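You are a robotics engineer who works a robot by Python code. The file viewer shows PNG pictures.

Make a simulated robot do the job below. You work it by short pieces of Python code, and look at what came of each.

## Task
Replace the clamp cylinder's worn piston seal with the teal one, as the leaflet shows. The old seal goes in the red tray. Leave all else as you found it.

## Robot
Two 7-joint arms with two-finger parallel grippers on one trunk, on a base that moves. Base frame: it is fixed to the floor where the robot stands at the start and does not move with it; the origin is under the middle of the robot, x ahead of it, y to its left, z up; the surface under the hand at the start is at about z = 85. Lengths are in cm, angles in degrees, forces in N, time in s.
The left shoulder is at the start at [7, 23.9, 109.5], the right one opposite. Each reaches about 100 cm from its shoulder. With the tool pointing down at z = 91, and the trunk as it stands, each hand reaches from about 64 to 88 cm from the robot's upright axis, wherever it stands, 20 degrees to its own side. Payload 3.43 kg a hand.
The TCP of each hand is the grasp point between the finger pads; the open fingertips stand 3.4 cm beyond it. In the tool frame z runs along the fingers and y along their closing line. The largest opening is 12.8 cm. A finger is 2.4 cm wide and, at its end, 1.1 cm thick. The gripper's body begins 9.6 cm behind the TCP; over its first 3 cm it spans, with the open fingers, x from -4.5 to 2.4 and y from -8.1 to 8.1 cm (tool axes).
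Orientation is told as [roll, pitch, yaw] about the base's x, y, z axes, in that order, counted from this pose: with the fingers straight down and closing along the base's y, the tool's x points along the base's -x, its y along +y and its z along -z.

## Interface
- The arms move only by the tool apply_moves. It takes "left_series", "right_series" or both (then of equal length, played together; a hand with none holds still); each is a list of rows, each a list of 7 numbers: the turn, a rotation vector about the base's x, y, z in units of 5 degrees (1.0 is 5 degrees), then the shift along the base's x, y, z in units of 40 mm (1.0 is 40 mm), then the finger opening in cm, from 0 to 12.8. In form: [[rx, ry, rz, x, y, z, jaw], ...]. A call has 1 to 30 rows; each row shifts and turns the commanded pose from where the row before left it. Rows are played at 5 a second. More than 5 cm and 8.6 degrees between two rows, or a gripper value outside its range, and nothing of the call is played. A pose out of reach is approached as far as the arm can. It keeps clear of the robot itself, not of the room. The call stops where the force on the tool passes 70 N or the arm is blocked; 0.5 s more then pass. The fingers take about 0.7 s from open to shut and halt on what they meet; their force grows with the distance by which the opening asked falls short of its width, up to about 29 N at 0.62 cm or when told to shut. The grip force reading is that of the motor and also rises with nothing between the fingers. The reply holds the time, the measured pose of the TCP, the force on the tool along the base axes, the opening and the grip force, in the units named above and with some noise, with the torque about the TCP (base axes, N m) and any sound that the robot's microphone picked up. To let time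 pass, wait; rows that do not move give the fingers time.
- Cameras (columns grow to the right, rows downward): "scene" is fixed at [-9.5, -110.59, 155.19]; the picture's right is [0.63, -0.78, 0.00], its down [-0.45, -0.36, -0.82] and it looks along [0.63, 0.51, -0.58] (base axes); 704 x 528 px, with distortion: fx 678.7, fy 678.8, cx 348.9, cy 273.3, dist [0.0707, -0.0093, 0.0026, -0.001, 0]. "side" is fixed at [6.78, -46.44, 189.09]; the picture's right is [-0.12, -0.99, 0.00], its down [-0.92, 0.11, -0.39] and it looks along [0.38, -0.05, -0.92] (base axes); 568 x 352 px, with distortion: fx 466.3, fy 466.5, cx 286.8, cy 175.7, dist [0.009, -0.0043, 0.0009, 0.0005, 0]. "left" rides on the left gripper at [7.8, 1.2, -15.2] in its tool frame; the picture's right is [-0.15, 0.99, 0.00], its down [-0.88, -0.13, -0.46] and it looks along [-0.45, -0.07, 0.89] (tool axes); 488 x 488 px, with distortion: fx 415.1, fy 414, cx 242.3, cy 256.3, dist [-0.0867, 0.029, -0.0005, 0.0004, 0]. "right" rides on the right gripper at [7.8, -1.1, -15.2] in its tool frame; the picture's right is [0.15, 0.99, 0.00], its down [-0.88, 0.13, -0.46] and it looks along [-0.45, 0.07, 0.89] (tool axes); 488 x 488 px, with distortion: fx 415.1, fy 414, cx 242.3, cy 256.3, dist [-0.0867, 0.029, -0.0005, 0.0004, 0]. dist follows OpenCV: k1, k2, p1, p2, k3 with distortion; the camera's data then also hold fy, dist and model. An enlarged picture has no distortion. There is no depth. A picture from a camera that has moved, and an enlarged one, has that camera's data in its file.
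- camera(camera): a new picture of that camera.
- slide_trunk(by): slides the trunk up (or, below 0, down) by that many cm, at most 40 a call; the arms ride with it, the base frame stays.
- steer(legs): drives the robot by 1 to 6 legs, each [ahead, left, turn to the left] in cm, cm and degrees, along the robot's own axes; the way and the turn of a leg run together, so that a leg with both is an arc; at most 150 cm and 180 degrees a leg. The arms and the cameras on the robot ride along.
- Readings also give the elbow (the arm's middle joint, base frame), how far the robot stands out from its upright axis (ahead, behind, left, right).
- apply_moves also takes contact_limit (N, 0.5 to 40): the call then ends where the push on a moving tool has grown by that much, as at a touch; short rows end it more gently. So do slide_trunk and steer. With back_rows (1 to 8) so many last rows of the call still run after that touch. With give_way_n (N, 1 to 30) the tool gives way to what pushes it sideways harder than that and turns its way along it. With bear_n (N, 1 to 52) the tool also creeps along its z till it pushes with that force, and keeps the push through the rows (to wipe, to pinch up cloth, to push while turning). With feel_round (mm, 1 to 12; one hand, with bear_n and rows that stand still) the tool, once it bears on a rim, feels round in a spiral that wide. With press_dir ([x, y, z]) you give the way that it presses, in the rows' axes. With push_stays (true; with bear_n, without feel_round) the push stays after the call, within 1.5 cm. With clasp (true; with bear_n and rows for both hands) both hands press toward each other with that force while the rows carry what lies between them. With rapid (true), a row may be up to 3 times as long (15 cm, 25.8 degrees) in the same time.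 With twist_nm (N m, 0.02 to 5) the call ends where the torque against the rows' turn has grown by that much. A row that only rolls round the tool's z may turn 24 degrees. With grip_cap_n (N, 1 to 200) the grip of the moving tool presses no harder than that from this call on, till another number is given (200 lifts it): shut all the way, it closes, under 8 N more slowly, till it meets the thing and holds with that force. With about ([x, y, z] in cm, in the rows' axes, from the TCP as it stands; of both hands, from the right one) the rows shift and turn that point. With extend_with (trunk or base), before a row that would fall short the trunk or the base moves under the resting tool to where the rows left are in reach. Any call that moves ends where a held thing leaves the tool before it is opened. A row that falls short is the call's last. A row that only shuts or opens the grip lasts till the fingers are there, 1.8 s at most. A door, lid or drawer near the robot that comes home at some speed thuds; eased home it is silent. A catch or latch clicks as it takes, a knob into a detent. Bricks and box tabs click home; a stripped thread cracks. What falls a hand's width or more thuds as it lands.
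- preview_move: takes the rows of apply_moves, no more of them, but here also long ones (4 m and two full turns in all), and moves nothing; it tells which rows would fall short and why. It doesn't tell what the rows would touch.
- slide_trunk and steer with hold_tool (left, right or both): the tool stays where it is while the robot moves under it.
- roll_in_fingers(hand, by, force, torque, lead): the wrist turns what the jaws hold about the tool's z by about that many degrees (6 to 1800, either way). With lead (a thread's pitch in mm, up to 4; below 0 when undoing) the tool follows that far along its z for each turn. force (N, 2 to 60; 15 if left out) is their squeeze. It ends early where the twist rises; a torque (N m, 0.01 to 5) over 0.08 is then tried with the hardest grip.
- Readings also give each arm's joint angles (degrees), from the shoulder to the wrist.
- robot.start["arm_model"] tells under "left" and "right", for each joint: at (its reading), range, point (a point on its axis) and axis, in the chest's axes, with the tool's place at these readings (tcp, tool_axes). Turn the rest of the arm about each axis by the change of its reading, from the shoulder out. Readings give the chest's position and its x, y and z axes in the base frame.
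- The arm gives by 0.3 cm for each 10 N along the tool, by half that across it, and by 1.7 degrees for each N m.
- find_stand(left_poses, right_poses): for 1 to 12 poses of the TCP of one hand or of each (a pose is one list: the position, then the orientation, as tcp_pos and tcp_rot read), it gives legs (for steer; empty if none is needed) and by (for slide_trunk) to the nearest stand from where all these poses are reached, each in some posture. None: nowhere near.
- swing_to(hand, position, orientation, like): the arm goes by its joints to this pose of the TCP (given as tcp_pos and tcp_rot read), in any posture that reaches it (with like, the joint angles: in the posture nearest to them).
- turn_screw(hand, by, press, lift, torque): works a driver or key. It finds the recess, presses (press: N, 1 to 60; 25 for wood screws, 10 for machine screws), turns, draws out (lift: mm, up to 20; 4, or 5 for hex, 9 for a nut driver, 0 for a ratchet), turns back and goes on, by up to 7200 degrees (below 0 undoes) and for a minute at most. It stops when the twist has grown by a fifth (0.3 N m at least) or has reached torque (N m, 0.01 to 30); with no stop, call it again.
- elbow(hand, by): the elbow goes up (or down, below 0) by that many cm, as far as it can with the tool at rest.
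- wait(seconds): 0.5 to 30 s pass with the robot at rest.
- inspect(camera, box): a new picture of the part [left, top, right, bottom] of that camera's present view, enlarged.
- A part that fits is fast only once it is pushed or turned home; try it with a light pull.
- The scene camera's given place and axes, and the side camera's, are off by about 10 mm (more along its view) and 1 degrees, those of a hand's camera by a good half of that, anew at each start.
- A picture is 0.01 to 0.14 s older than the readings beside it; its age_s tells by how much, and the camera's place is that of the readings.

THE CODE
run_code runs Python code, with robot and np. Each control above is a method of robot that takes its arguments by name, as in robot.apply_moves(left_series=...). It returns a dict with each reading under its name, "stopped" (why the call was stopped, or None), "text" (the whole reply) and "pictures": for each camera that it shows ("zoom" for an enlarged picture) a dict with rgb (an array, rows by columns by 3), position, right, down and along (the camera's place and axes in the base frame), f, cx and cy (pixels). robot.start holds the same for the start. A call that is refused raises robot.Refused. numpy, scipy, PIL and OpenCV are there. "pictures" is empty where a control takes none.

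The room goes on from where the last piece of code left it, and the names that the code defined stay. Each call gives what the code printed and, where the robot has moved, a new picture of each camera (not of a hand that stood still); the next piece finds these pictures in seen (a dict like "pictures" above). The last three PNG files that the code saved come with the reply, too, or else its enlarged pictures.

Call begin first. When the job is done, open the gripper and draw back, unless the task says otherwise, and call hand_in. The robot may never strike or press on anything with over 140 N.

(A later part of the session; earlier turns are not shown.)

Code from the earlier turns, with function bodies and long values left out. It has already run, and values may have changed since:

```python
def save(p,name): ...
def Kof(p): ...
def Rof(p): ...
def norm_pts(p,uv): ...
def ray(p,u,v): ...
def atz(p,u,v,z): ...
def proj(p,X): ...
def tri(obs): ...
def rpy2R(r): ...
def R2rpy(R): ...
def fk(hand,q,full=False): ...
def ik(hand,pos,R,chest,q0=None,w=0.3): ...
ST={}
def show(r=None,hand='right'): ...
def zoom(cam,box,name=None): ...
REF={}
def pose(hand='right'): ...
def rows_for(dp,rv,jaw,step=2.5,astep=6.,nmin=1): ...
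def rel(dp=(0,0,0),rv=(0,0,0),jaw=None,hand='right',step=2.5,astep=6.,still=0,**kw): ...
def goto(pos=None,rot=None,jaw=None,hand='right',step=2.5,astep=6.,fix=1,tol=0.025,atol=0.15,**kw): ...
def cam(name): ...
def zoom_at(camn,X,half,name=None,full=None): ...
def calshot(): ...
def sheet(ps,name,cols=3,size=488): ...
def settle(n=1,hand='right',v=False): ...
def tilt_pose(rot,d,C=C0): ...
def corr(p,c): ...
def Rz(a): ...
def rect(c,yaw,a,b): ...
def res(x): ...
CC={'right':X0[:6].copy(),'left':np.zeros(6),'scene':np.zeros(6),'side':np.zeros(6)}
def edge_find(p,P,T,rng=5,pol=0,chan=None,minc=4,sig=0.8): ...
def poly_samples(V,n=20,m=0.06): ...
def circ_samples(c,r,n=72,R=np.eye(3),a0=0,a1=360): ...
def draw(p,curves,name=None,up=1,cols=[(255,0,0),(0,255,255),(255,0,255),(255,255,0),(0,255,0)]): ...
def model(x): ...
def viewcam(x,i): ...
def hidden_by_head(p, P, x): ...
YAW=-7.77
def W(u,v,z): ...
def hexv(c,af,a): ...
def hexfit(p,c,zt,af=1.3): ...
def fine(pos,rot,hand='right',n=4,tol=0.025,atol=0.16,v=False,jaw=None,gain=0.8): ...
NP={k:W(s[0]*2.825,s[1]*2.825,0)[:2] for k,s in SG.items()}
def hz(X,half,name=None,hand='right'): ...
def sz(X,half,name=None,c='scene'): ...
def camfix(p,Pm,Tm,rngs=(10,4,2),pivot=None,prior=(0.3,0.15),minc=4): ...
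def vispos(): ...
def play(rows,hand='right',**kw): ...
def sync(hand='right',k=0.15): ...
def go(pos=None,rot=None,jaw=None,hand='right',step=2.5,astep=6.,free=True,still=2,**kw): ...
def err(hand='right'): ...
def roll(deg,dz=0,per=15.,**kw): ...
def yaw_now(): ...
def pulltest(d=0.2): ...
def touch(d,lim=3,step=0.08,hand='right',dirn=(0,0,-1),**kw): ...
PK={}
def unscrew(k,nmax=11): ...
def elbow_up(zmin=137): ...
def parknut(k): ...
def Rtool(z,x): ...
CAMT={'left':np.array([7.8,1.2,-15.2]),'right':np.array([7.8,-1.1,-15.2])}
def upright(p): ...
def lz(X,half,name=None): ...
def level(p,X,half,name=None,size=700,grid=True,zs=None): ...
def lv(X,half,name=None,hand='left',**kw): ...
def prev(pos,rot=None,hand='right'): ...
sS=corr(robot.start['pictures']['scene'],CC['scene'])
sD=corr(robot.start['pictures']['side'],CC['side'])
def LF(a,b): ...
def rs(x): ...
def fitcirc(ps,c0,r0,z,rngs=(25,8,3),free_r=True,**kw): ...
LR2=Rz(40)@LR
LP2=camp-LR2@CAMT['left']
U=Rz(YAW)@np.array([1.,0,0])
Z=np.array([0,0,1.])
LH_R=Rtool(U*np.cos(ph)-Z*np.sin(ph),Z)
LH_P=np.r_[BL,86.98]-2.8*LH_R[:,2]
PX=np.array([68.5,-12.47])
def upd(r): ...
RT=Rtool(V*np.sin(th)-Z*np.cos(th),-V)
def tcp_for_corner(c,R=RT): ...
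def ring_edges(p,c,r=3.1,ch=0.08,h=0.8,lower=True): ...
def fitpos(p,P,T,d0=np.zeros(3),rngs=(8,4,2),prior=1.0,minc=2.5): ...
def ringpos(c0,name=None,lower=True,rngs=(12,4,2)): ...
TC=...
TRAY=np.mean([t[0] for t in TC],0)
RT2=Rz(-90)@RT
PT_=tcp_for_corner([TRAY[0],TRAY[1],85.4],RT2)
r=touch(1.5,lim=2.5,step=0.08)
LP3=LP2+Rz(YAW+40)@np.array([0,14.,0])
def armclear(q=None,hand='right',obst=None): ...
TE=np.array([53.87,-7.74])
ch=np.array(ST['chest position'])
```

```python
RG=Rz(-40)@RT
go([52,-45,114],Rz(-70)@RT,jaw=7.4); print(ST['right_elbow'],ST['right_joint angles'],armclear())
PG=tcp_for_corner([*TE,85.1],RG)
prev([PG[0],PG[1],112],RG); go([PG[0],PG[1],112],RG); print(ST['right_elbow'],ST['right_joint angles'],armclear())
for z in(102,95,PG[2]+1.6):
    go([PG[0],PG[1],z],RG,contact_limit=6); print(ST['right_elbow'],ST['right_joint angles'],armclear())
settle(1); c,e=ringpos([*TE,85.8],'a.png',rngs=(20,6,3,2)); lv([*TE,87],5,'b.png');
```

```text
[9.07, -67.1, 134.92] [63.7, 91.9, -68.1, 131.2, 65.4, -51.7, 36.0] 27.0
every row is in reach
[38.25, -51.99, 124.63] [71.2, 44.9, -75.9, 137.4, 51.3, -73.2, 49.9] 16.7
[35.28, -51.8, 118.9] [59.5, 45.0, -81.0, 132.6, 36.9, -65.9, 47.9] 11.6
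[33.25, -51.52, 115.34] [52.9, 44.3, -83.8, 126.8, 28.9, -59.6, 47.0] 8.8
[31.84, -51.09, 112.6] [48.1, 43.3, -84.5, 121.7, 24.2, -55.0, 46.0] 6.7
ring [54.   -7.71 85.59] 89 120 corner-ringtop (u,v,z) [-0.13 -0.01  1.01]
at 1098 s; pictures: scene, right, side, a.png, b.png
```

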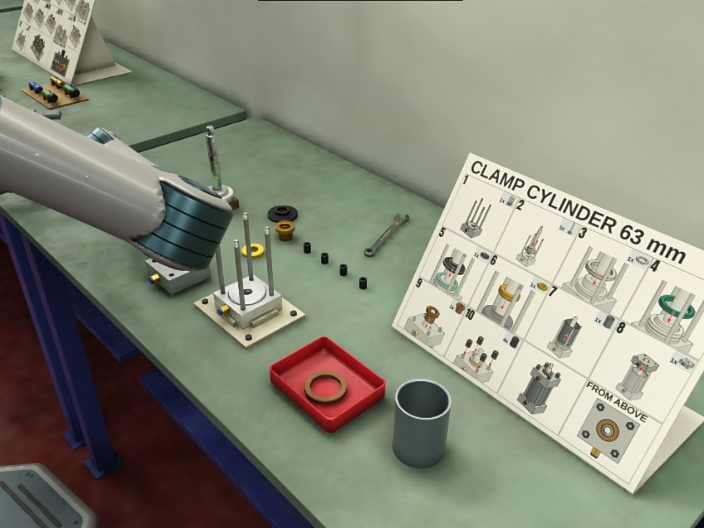

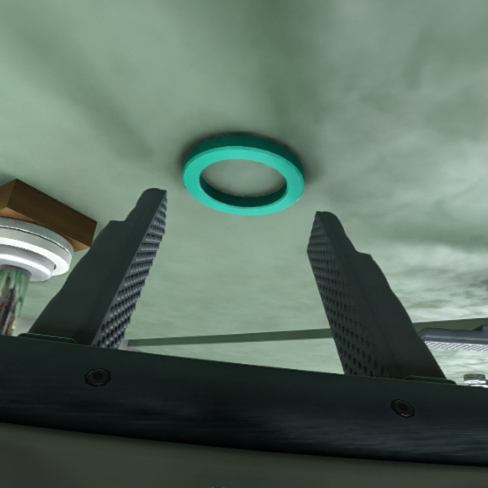

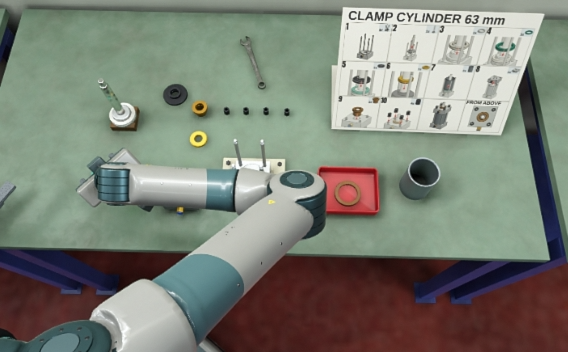

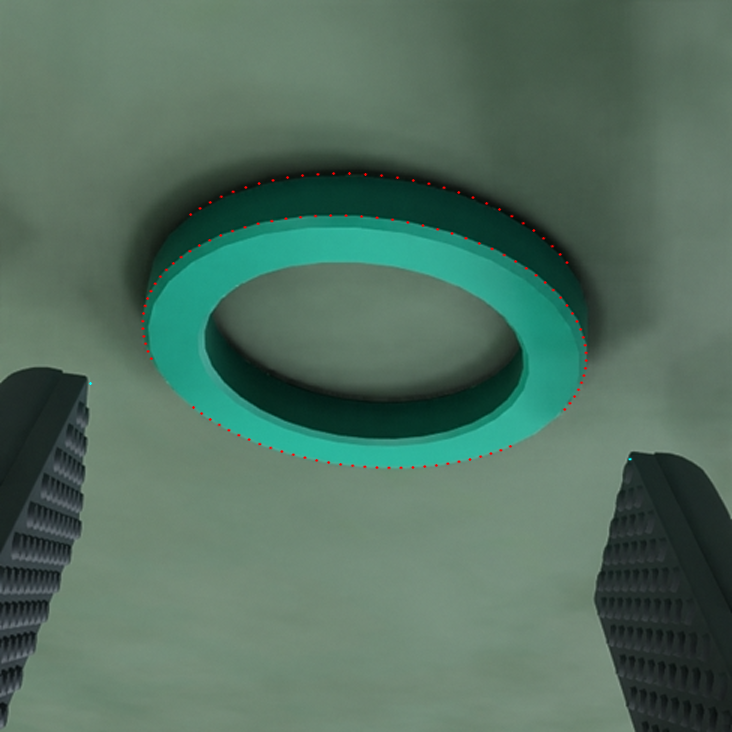

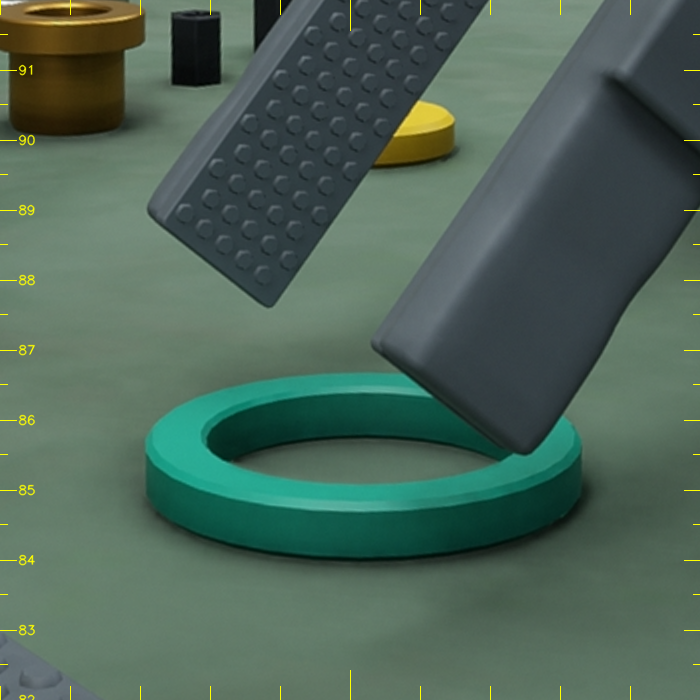

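```python
rel([0.1,0,-1.0],jaw=7.1,step=0.4); r=touch(1.2,lim=2.5,step=0.07); settle(1); show()
rel([0,0,0.1],still=2); c,e=ringpos(c)
rel(jaw=0,still=6,grip_cap_n=12); show(); c,e=ringpos(c)
r=touch(2,lim=4,step=0.3,dirn=(0,0,1)); settle(1); show()
c2,e=ringpos(c+[0,0,2],'a.png'); t,R=pose(); RINGT=R.T@(c2-t); print(RINGT)
lv([*TE,87.5],5,'b.png');
```

```text
STOPPED: stopped in row 13 (right hand): the force on the tool changed by as much as was asked; the commanded pose now lies on the row's line, as far along as the tool got
r t 1103.0 pos [52.93, -8.5, 88.34] rot [0.1, -39.9, 42.0] F [0.5, 1.4, 0.3] T [0.0, 0.0, -0.03] w 7.12 gf 0.1 stop None []
ring [54.13 -7.49 85.56] 88 120 corner-ringtop (u,v,z) [-0.25 -0.21 -0.45]
r t 1105.8 pos [52.85, -8.53, 88.55] rot [0.2, -40.2, 42.0] F [-0.7, 0.3, 3.0] T [0.04, -0.02, -0.01] w 6.09 gf 11.2 stop None []
ring [54.04 -7.63 85.54] 82 120 corner-ringtop (u,v,z) [-0.24 -0.07 -0.37]
r t 1108.3 pos [52.99, -8.48, 90.56] rot [0.2, -40.0, 42.0] F [-0.5, 0.8, 0.1] T [0.01, 0.01, -0.03] w 6.09 gf 11.1 stop None []
ring [54.07 -7.7  87.66] 96 120 corner-ringtop (u,v,z) [-0.16  0.06 -0.48]
[ 0.85 -0.16  3.07]
at 1108 s; pictures: scene, right, side, a.png, b.png
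```

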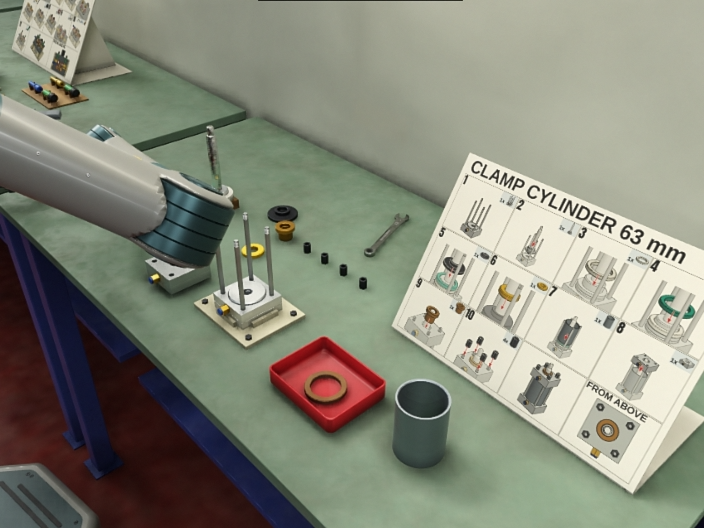

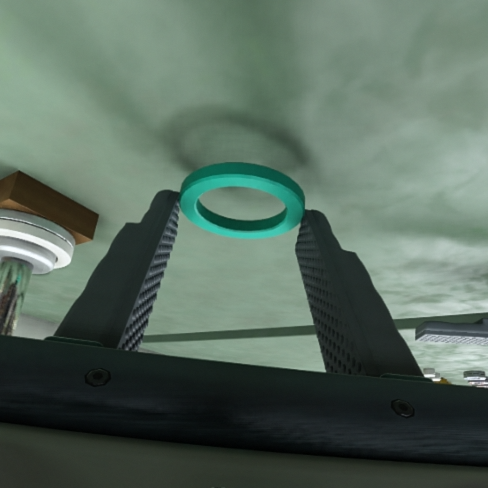

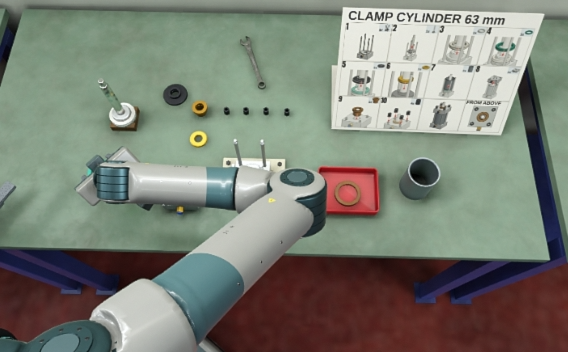

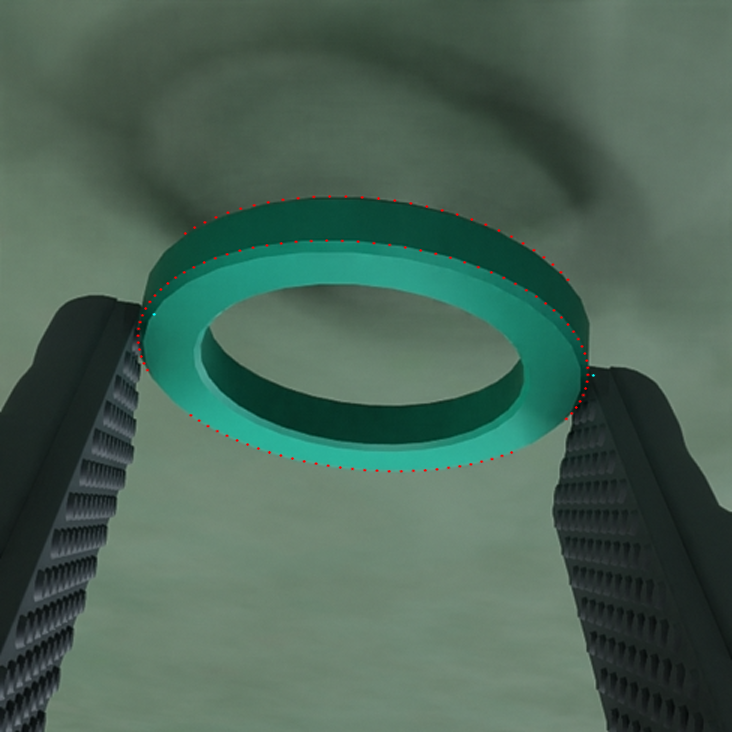

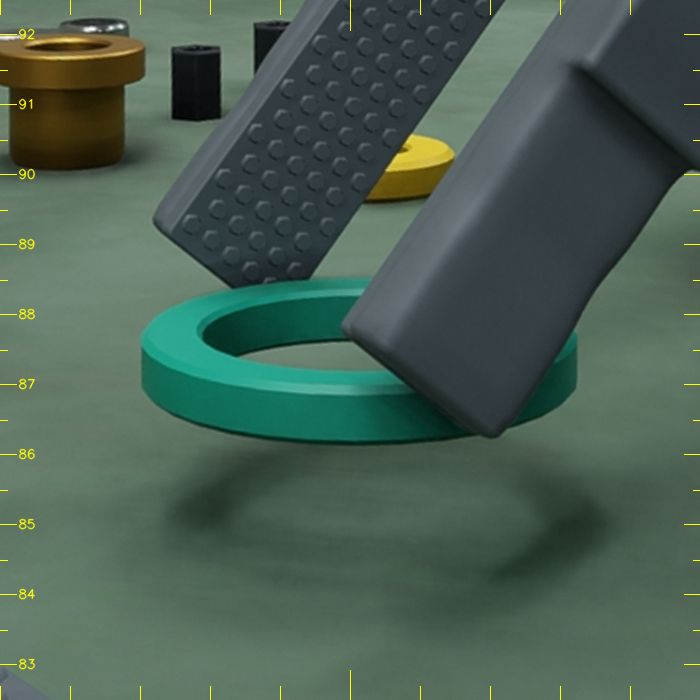

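```python
go([None,None,111],RG,step=2); print(ST['right_elbow'],armclear())
def tcp_for_ring(c,R=RG): return np.array(c)-R@RINGT
go(tcp_for_ring([*PX,107.5])+[0.1,0.1,0],RG); print(ST['right_elbow'],ST['right_joint angles'],armclear())
go(LP2+[0,0,0.5]+Rz(YAW+40)@np.array([0,3.,0]),LR2,hand='left',contact_limit=6)
go(tcp_for_ring([*PX,104.6])+[0.1,0.1,0],RG,contact_limit=4)
a=lv([*PX,103],5); b=hz([*PX,103.5],5); sheet([a,b['rgb']],'a.png',2,700)
```

```text
[37.57, -52.07, 123.95] 16.0
[37.93, -51.96, 125.74] [72.2, 45.2, -75.2, 111.4, 62.6, -59.0, 25.2] 17.2
at 1120 s; pictures: scene, right, left, side, a.png
```

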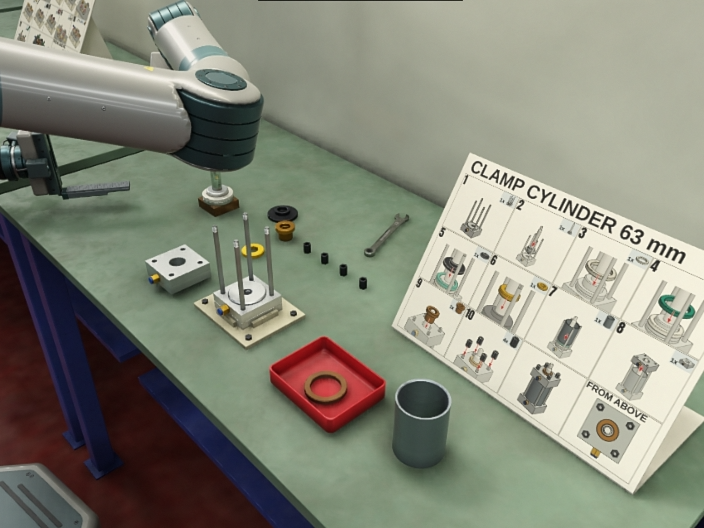

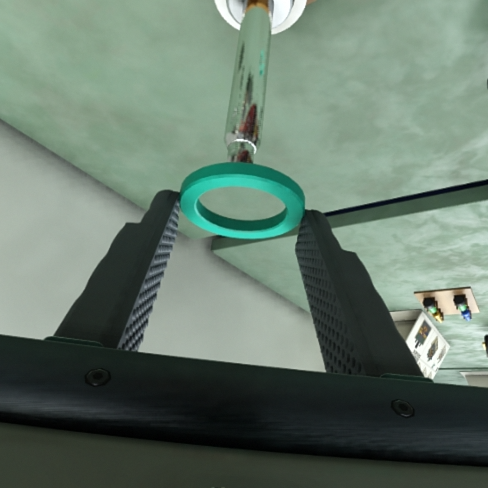

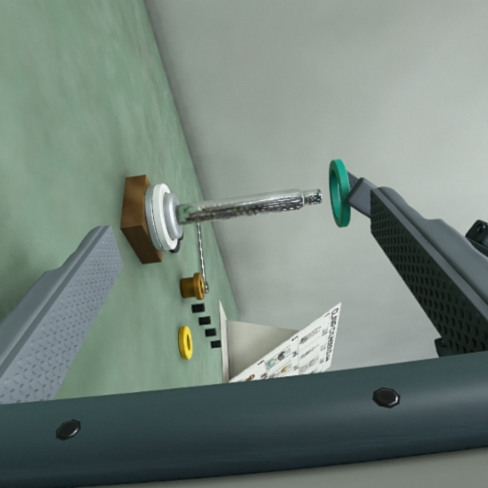

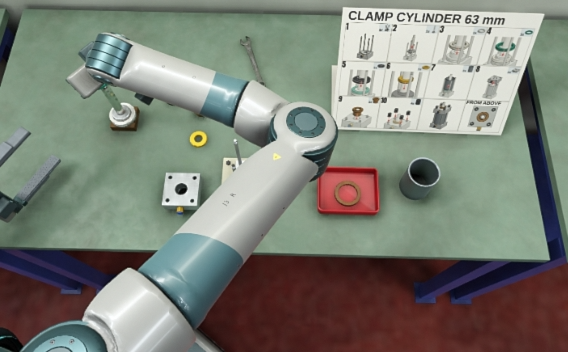

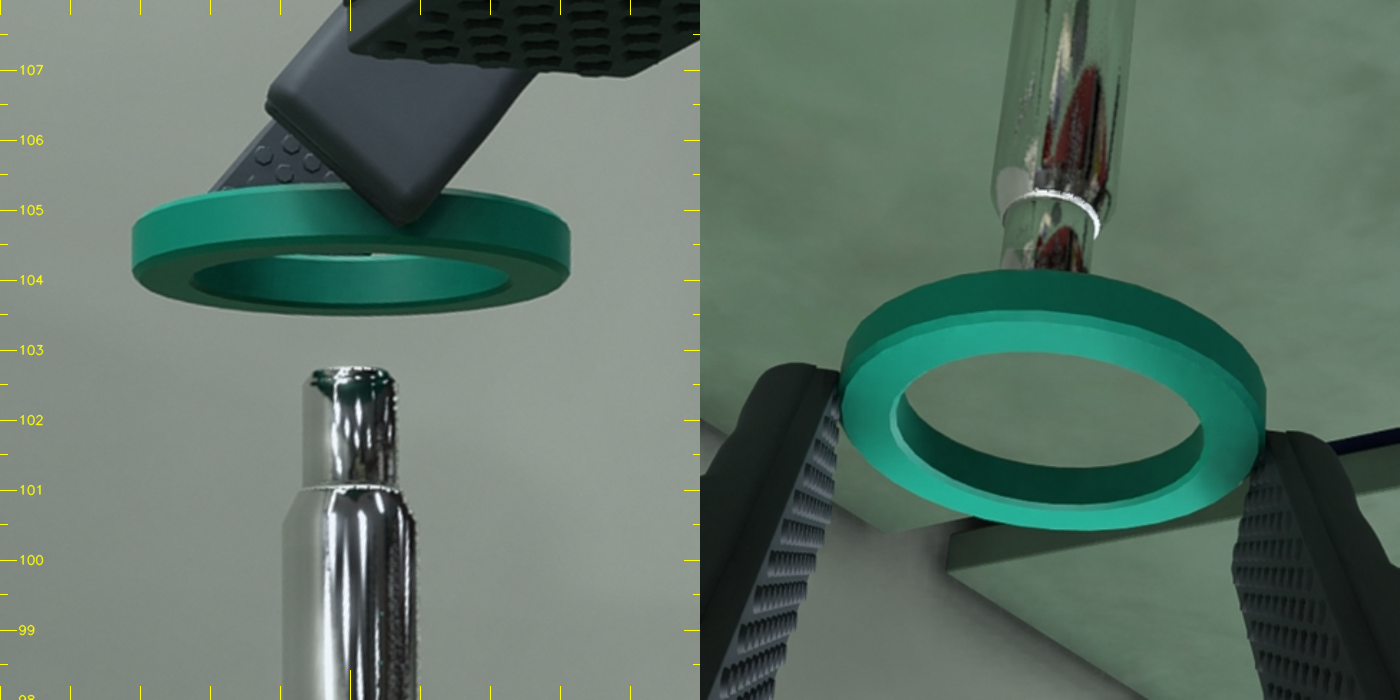

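```python
r=go(tcp_for_ring([*PX,97])+[0.1,0.1,0],RG,step=0.8,contact_limit=3); print(ST['right_elbow'],armclear())
if not r['stopped']: r=go(tcp_for_ring([*PX,90.5])+[0.1,0.1,0],RG,step=0.6,contact_limit=3); print(ST['right_elbow'],armclear())
settle(1); show()
def rlv(X,half,**kw):
    p=hz(X,half*1.25); return level(p,X,half,**kw)
a=lv([*PX,89],4); b=rlv([*PX,89],4); sheet([a,b],'a.png',2,700)
```

```text
[36.83, -51.21, 120.5] 11.1
[36.22, -50.34, 117.22] 6.6
r t 1127.4 pos [67.54, -13.04, 93.54] rot [-0.3, -40.2, 42.3] F [0.1, -0.1, -0.5] T [0.01, -0.03, 0.0] w 6.09 gf 10.5 stop None []
at 1127 s; pictures: scene, right, side, a.png
```

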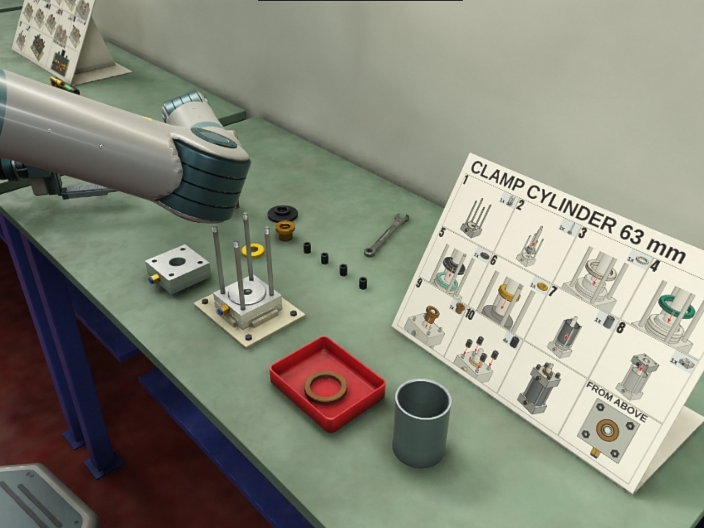

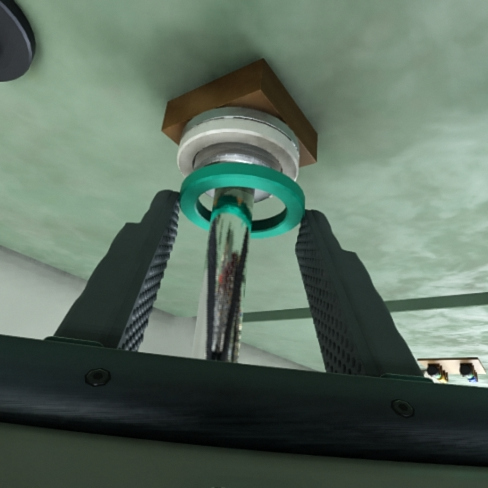

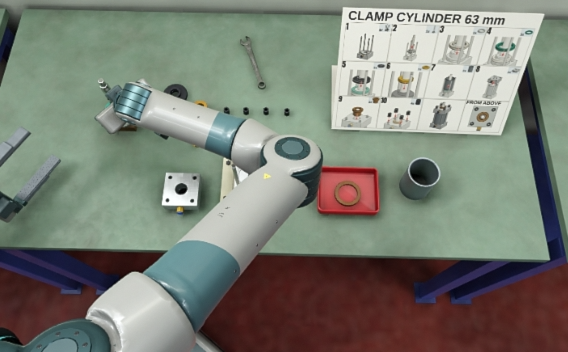

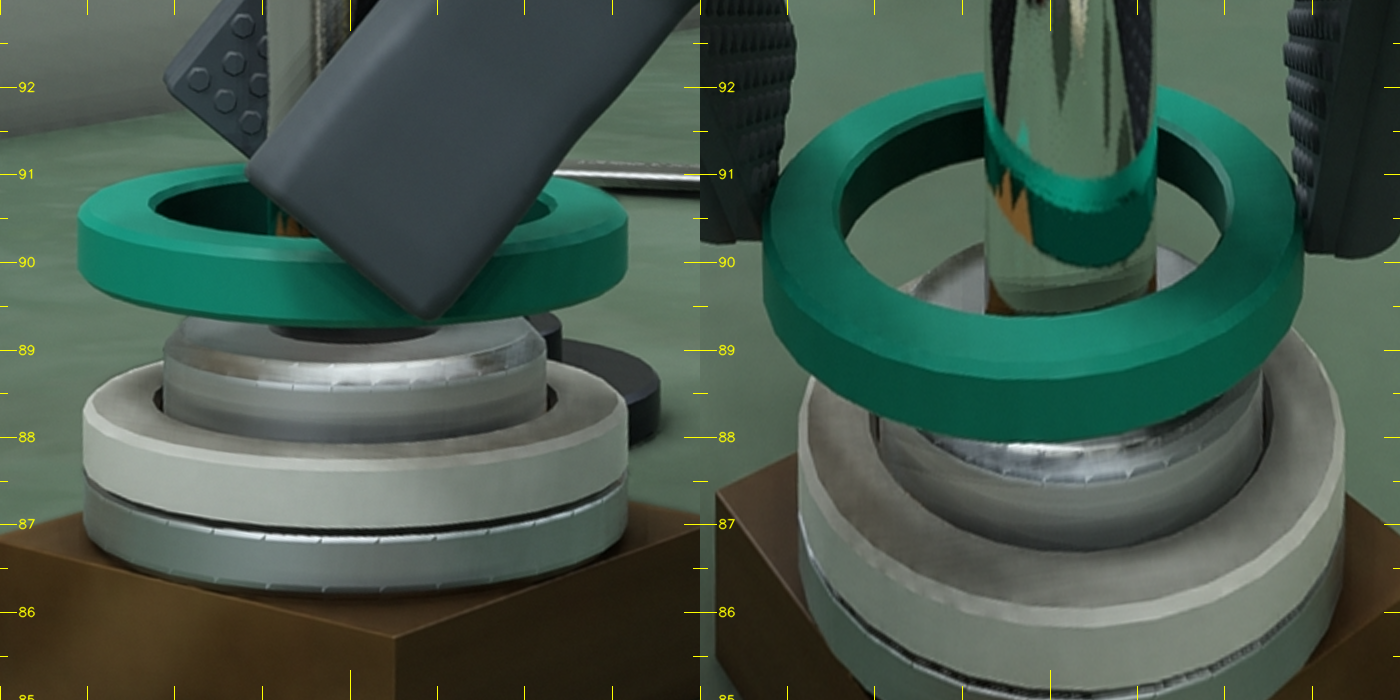

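```python
def rightvec(hand,X):
    if hand in('scene','side'): o=corr(robot.start['pictures'][hand],CC[hand])['position']
    else: t,R=pose(hand); o=t+R@CAMT[hand]
    a=np.array(X)-o; a[2]=0; a/=np.linalg.norm(a); return np.cross(a,Z)[:2]
def solve2(X,**k):
    A=np.array([rightvec(h,X) for h in k]); return np.r_[np.linalg.lstsq(A,np.array(list(k.values())),rcond=None)[0],0]
d=solve2([*PX,89],left=0.035,right=0.44); print(d)
rel(d+[0,0,-0.25],step=0.2,still=2); settle(1); show()
a=lv([*PX,89],4); b=rlv([*PX,89],4); sheet([a,b],'a.png',2,700)
```

```text
[ 0.21 -0.41  0.  ]
r t 1129.0 pos [67.65, -13.56, 93.35] rot [-0.3, -40.2, 42.3] F [0.1, 0.1, -0.4] T [0.03, 0.01, -0.02] w 6.09 gf 10.7 stop None []
at 1129 s; pictures: scene, right, side, a.png
```

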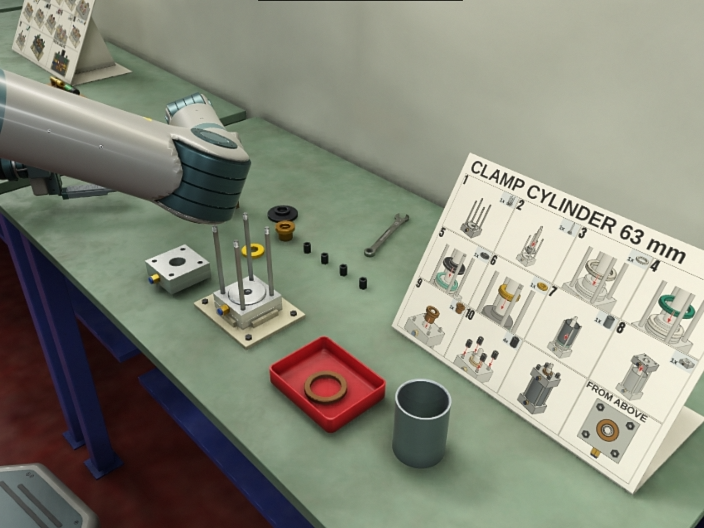

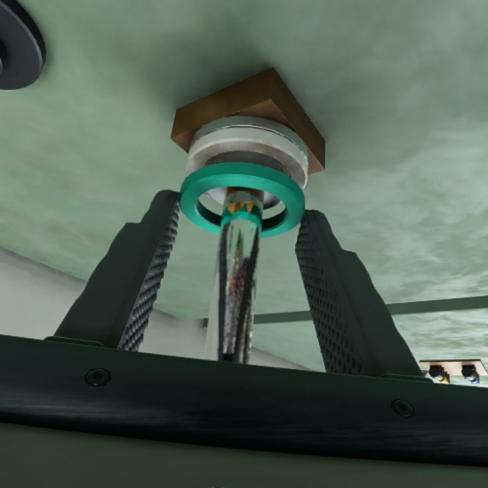

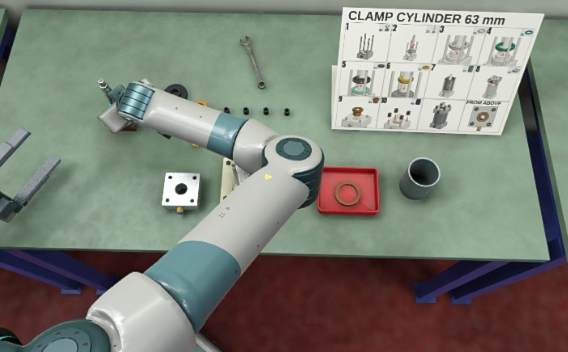

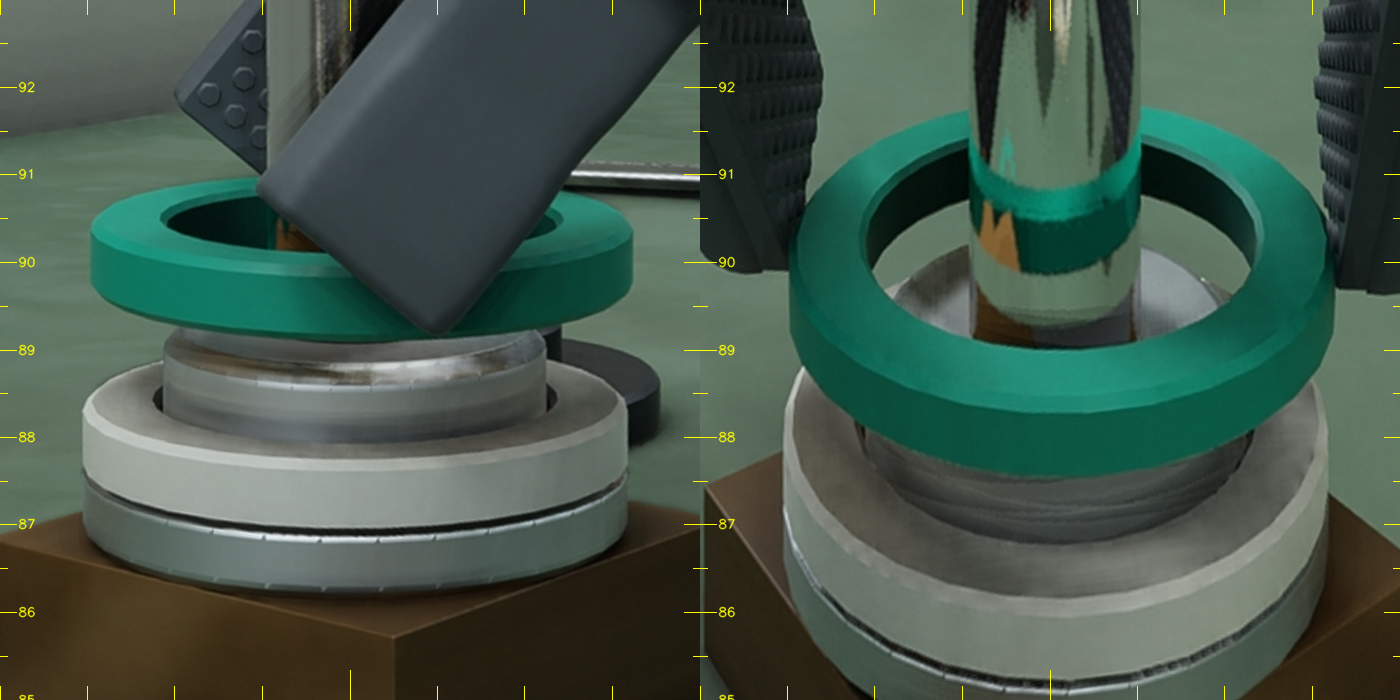

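```python
rel(solve2([*PX,89],left=-0.04,right=-0.04),still=1)
r=touch(1.5,lim=3,step=0.07); settle(1); show()
a=lv([*PX,89],4); b=rlv([*PX,89],4); sheet([a,b],'a.png',2,700)
```

```text
STOPPED: stopped in row 22 (right hand): the force on the tool changed by as much as was asked; the commanded pose now lies on the row's line, as far along as the tool got
r t 1135.0 pos [67.76, -13.37, 91.98] rot [-0.2, -40.2, 42.3] F [0.5, 0.4, 1.2] T [0.05, 0.05, -0.02] w 6.09 gf 10.5 stop None []
at 1135 s; pictures: scene, right, side, a.png
```

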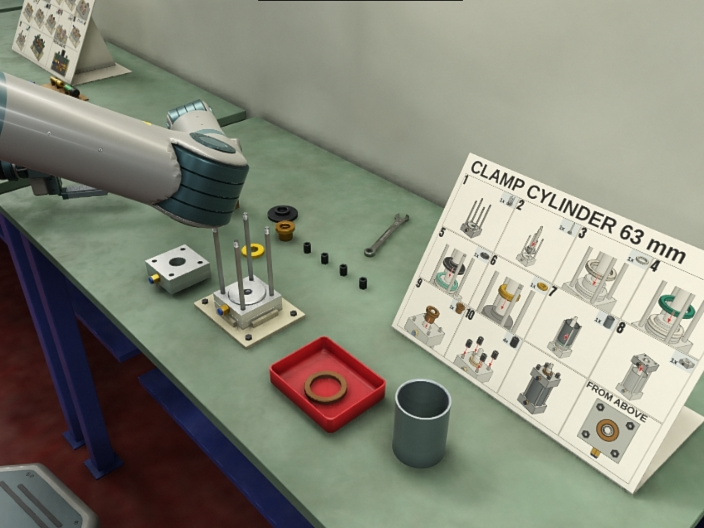

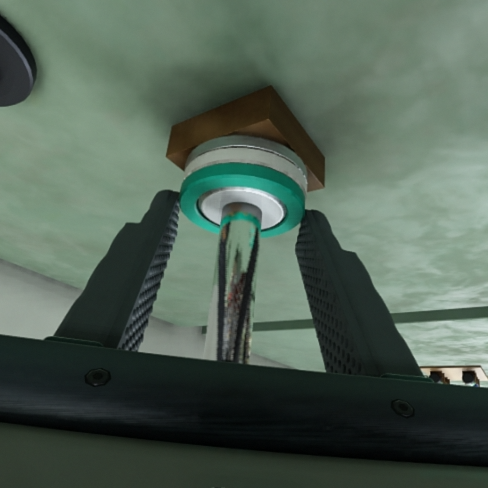

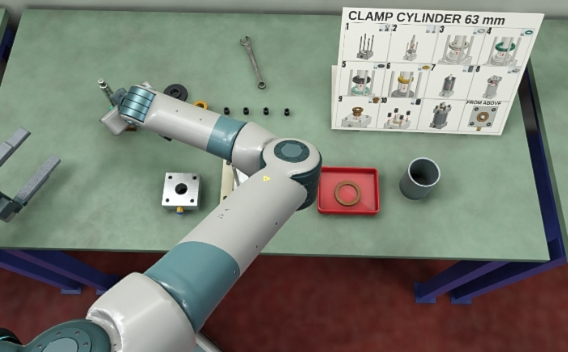

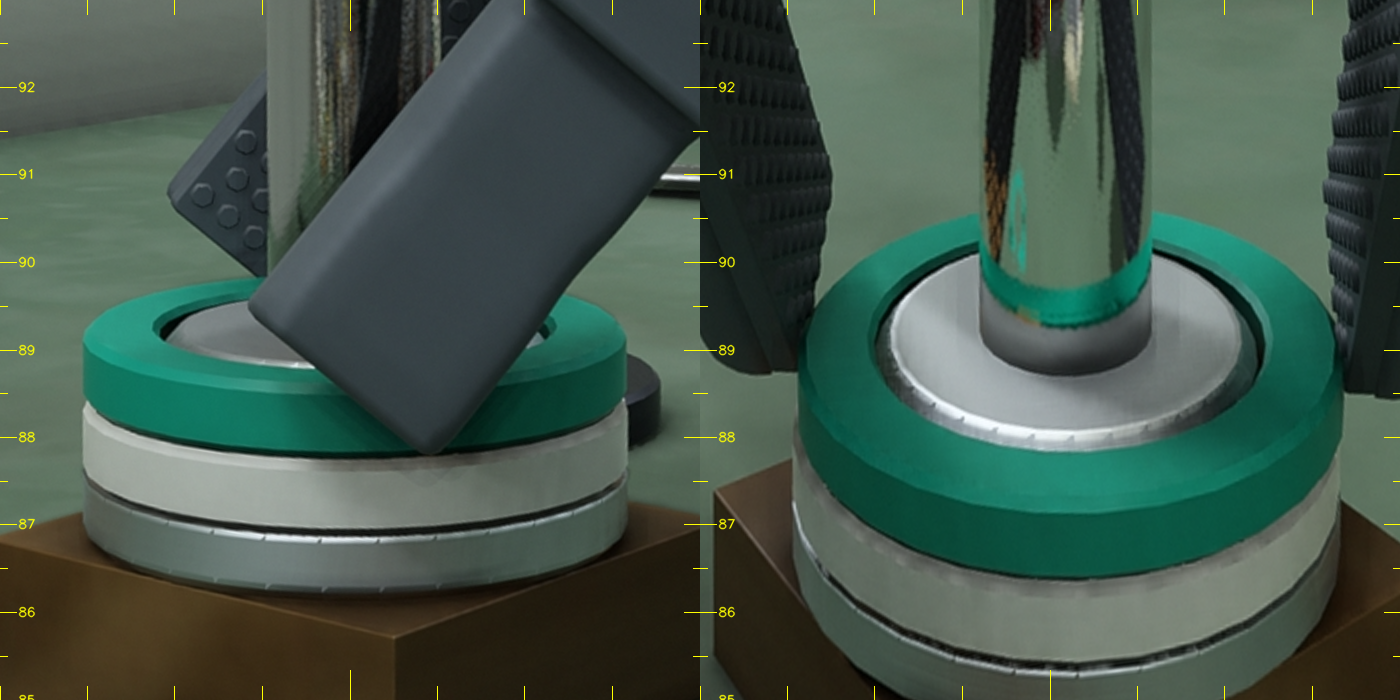

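```python
rel(jaw=6.5,still=1); rel(jaw=7.3,still=1); show()
rel(-RG[:,2]*3+[0,0,1.5],step=0.8); rel(-RG[:,2]*6+[0,0,4]); go([None,None,111]); sync(k=0.5); print(ST['right_elbow'],armclear())
go([*PK['blk'][:2],112],[0,0,15],jaw=4.1); elbow_up(138)
go([*PK['blk'][:2],97]); go([*PK['blk'][:2],91.5],contact_limit=5); settle(1); err(); print(ST['right_elbow'],armclear())
p=hz([*PK['blk'][:2],86],4.5)
x=fitcirc([p],PK['blk'],3.1,85.72,rngs=(12,4,2),free_r=False); print(x,ST['right_tcp_pos'])
draw(p,[circ_samples([*x[:2],85.72],3.1)[0],circ_samples([*x[:2],86.55],1.55)[0]],'a.png',up=1.5); lv([*PX,89],4,'b.png');
```

```text
r t 1136.7 pos [67.77, -13.33, 91.95] rot [-0.1, -40.1, 42.4] F [-0.3, 0.0, 0.3] T [0.01, -0.04, -0.04] w 7.26 gf 0.0 stop None []
[34.18, -56.4, 126.54] 19.1
   cmd [ 74.49 -25.1   91.49] [-0.   -0.09 14.92] err [-0.07 -0.16 -0.05] [ 0.   -0.01 -0.12]
[45.96, -40.0, 126.84] 13.9
[ 74.59 -25.06   3.1 ] [74.42, -25.26, 91.44]
at 1150 s; pictures: scene, right, side, a.png, b.png
```

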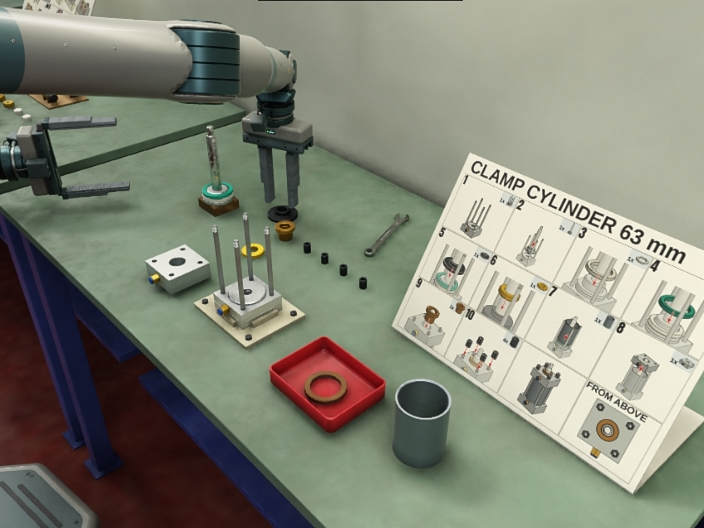

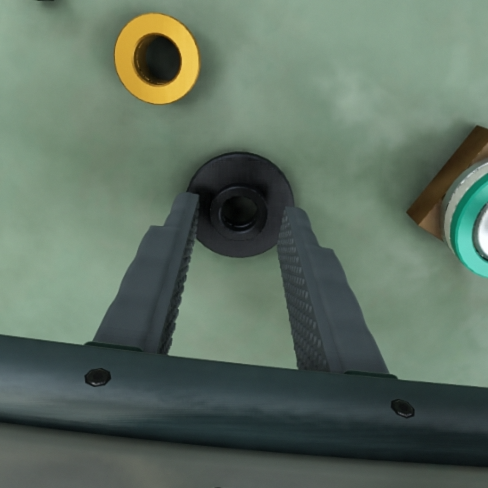

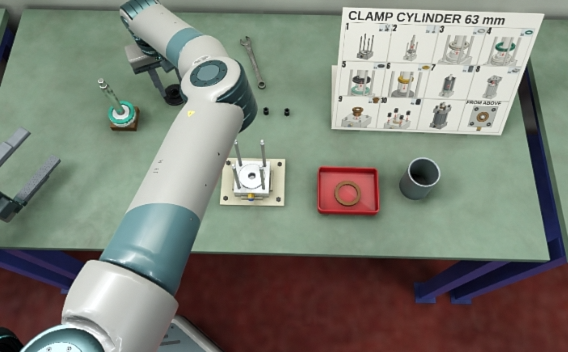

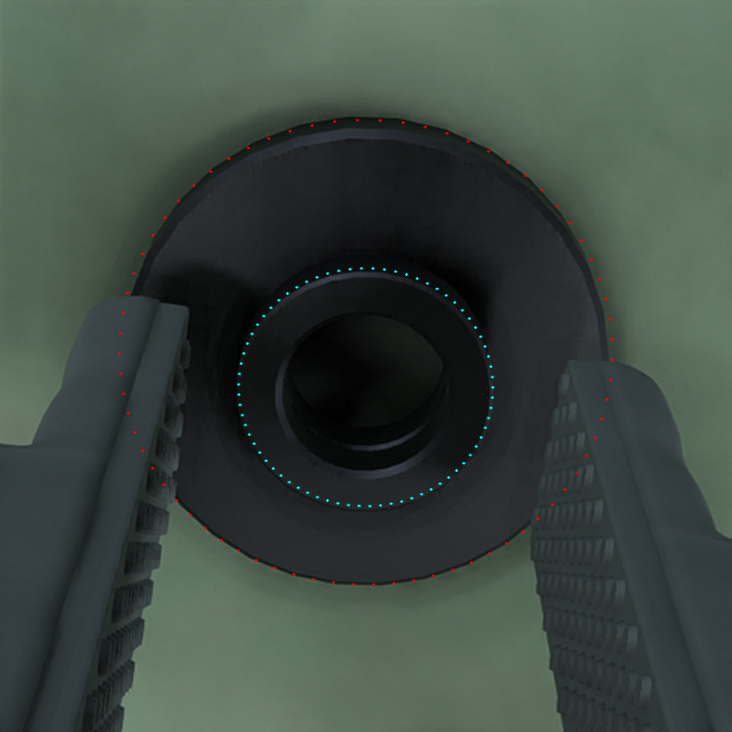

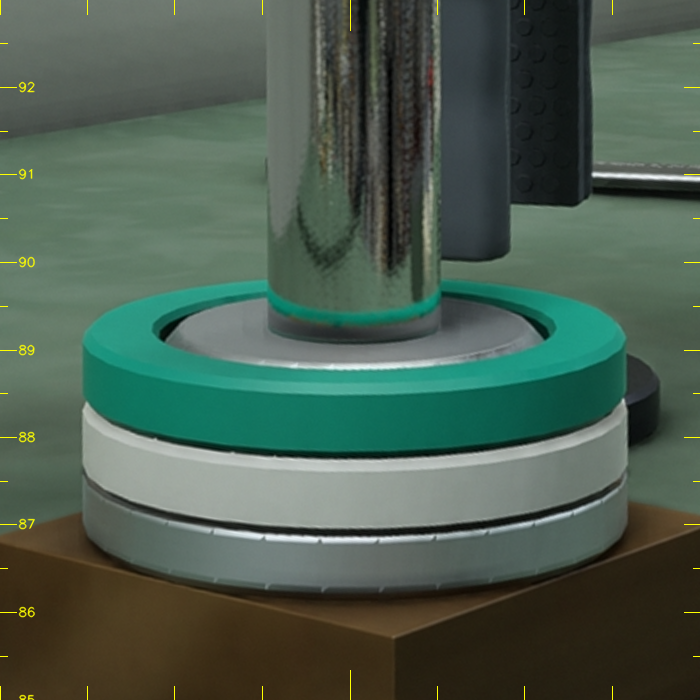

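```python
go([74.57,-25.07,89.8],step=0.5,contact_limit=4); r=touch(1.0,lim=2.5,step=0.07); settle(1); show()
rel([0,0,0.05],still=1); rel(jaw=0,still=6,grip_cap_n=8); rel(jaw=0,still=3,grip_cap_n=25); show()
r=touch(2,lim=6,step=0.3,dirn=(0,0,1)); settle(1); show()
sheet([REF['blk_in_hand'],zoom('right',[150,120,330,300])],'b.png')
go([None,None,110.5]); go([*PX,110.5]); go(LP2+[0,0,3]+Rz(YAW+40)@np.array([0,3.,0]),LR2,hand='left')
go([*PX,107.7]); settle(1); err()
def slv(X,half,**kw): return level(sz(X,half*1.25),X,half,**kw)
a=lv([*PX,103],4); b=slv([*PX,103],4); sheet([a,b],'a.png',2,700)
```

```text
STOPPED: stopped in row 12 (right hand): the force on the tool changed by as much as was asked; the commanded pose now lies on the row's line, as far along as the tool got
r t 1154.6 pos [74.63, -25.13, 89.13] rot [0.0, -0.1, 14.8] F [1.3, -0.2, 0.3] T [0.02, -0.01, 0.01] w 4.17 gf 0.0 stop None []
r t 1158.5 pos [74.52, -25.08, 89.25] rot [0.0, 0.1, 14.9] F [0.1, 0.0, 0.1] T [0.0, 0.0, 0.0] w 3.0 gf 22.9 stop None []
r t 1160.8 pos [74.55, -25.02, 91.23] rot [0.0, 0.1, 14.9] F [-0.2, 1.4, -1.2] T [0.0, 0.03, -0.02] w 3.0 gf 22.6 stop None []
   cmd [ 68.51 -12.47 107.7 ] [-0.01 -0.   14.9 ] err [ 0.04 -0.02  0.02] [-0.01  0.1  -0.  ]
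at 1168 s; pictures: scene, right, left, side, b.png, a.png
```

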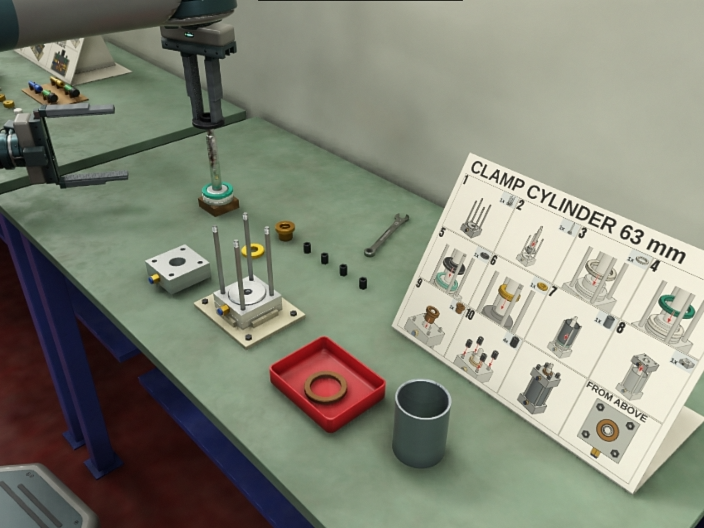

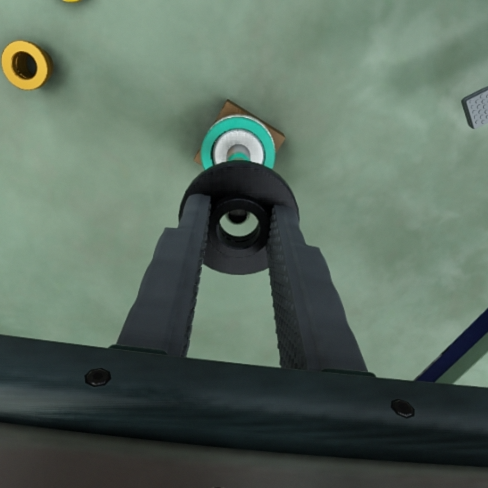

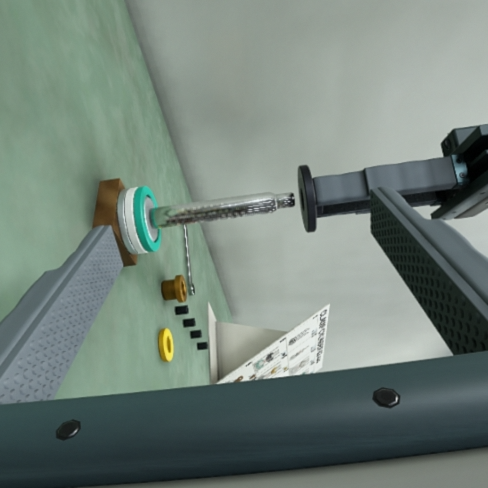

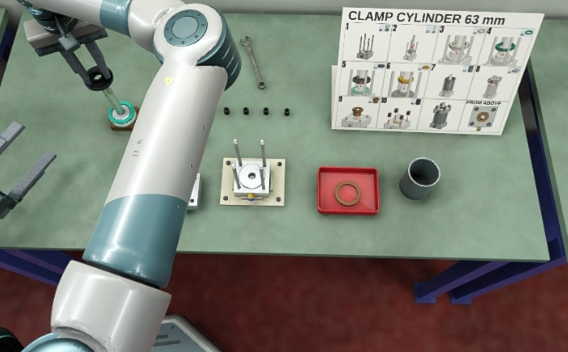

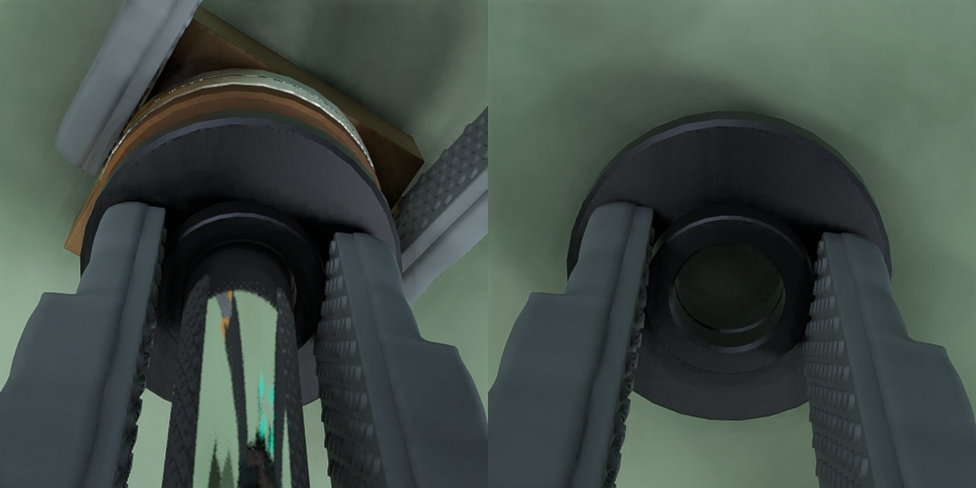

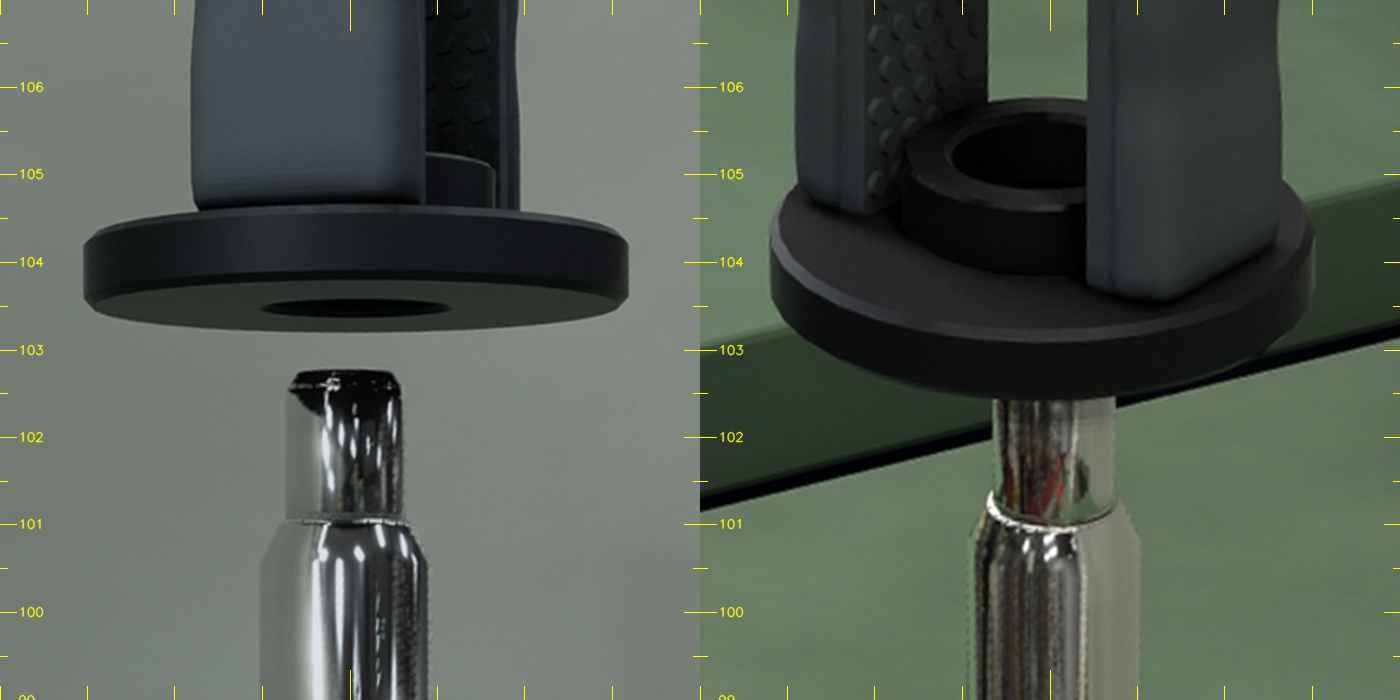

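```python
d=solve2([*PX,103],left=-0.125,scene=0.125); print(d); rel(d,still=2)
r=touch(2.0,lim=3,step=0.15); settle(1); show()
a=lv([*PX,102],4); b=slv([*PX,102],4); sheet([a,b],'a.png',2,700)
if not r['stopped']:
    r=touch(2.0,lim=3,step=0.12); settle(1); show()
if not r['stopped']:
    r=touch(9.0,lim=3,step=0.3); settle(1); show()
if not r['stopped']:
    r=touch(1.6,lim=3,step=0.08); settle(1); show()
a=lv([*PX,89.5],4); b=slv([*PX,89.5],4); sheet([a,b],'b.png',2,700)
```

```text
[ 0.15 -0.01  0.  ]
r t 1172.9 pos [68.66, -12.49, 105.67] rot [0.0, 0.1, 14.9] F [0.3, -0.2, -0.5] T [0.04, 0.01, 0.0] w 3.0 gf 22.4 stop None []
r t 1177.2 pos [68.74, -12.42, 103.74] rot [0.0, 0.2, 14.9] F [-0.9, -0.1, -0.9] T [-0.05, 0.01, 0.02] w 3.0 gf 22.1 stop None []
r t 1184.1 pos [68.63, -12.39, 94.73] rot [0.0, 0.1, 14.9] F [-0.2, 0.9, -0.7] T [-0.02, 0.05, -0.02] w 2.99 gf 22.4 stop None []
HEARD snap 1188.3
NOTE: ['heard: snap']
STOPPED: stopped in row 18 (right hand): the force on the tool changed by as much as was asked; the commanded pose now lies on the row's line, as far along as the tool got
r t 1188.8 pos [68.61, -12.57, 93.49] rot [0.0, 0.1, 14.8] F [0.3, -0.3, 0.8] T [-0.05, -0.06, 0.02] w 2.99 gf 22.6 stop None []
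at 1189 s; pictures: scene, right, side, a.png, b.png
```

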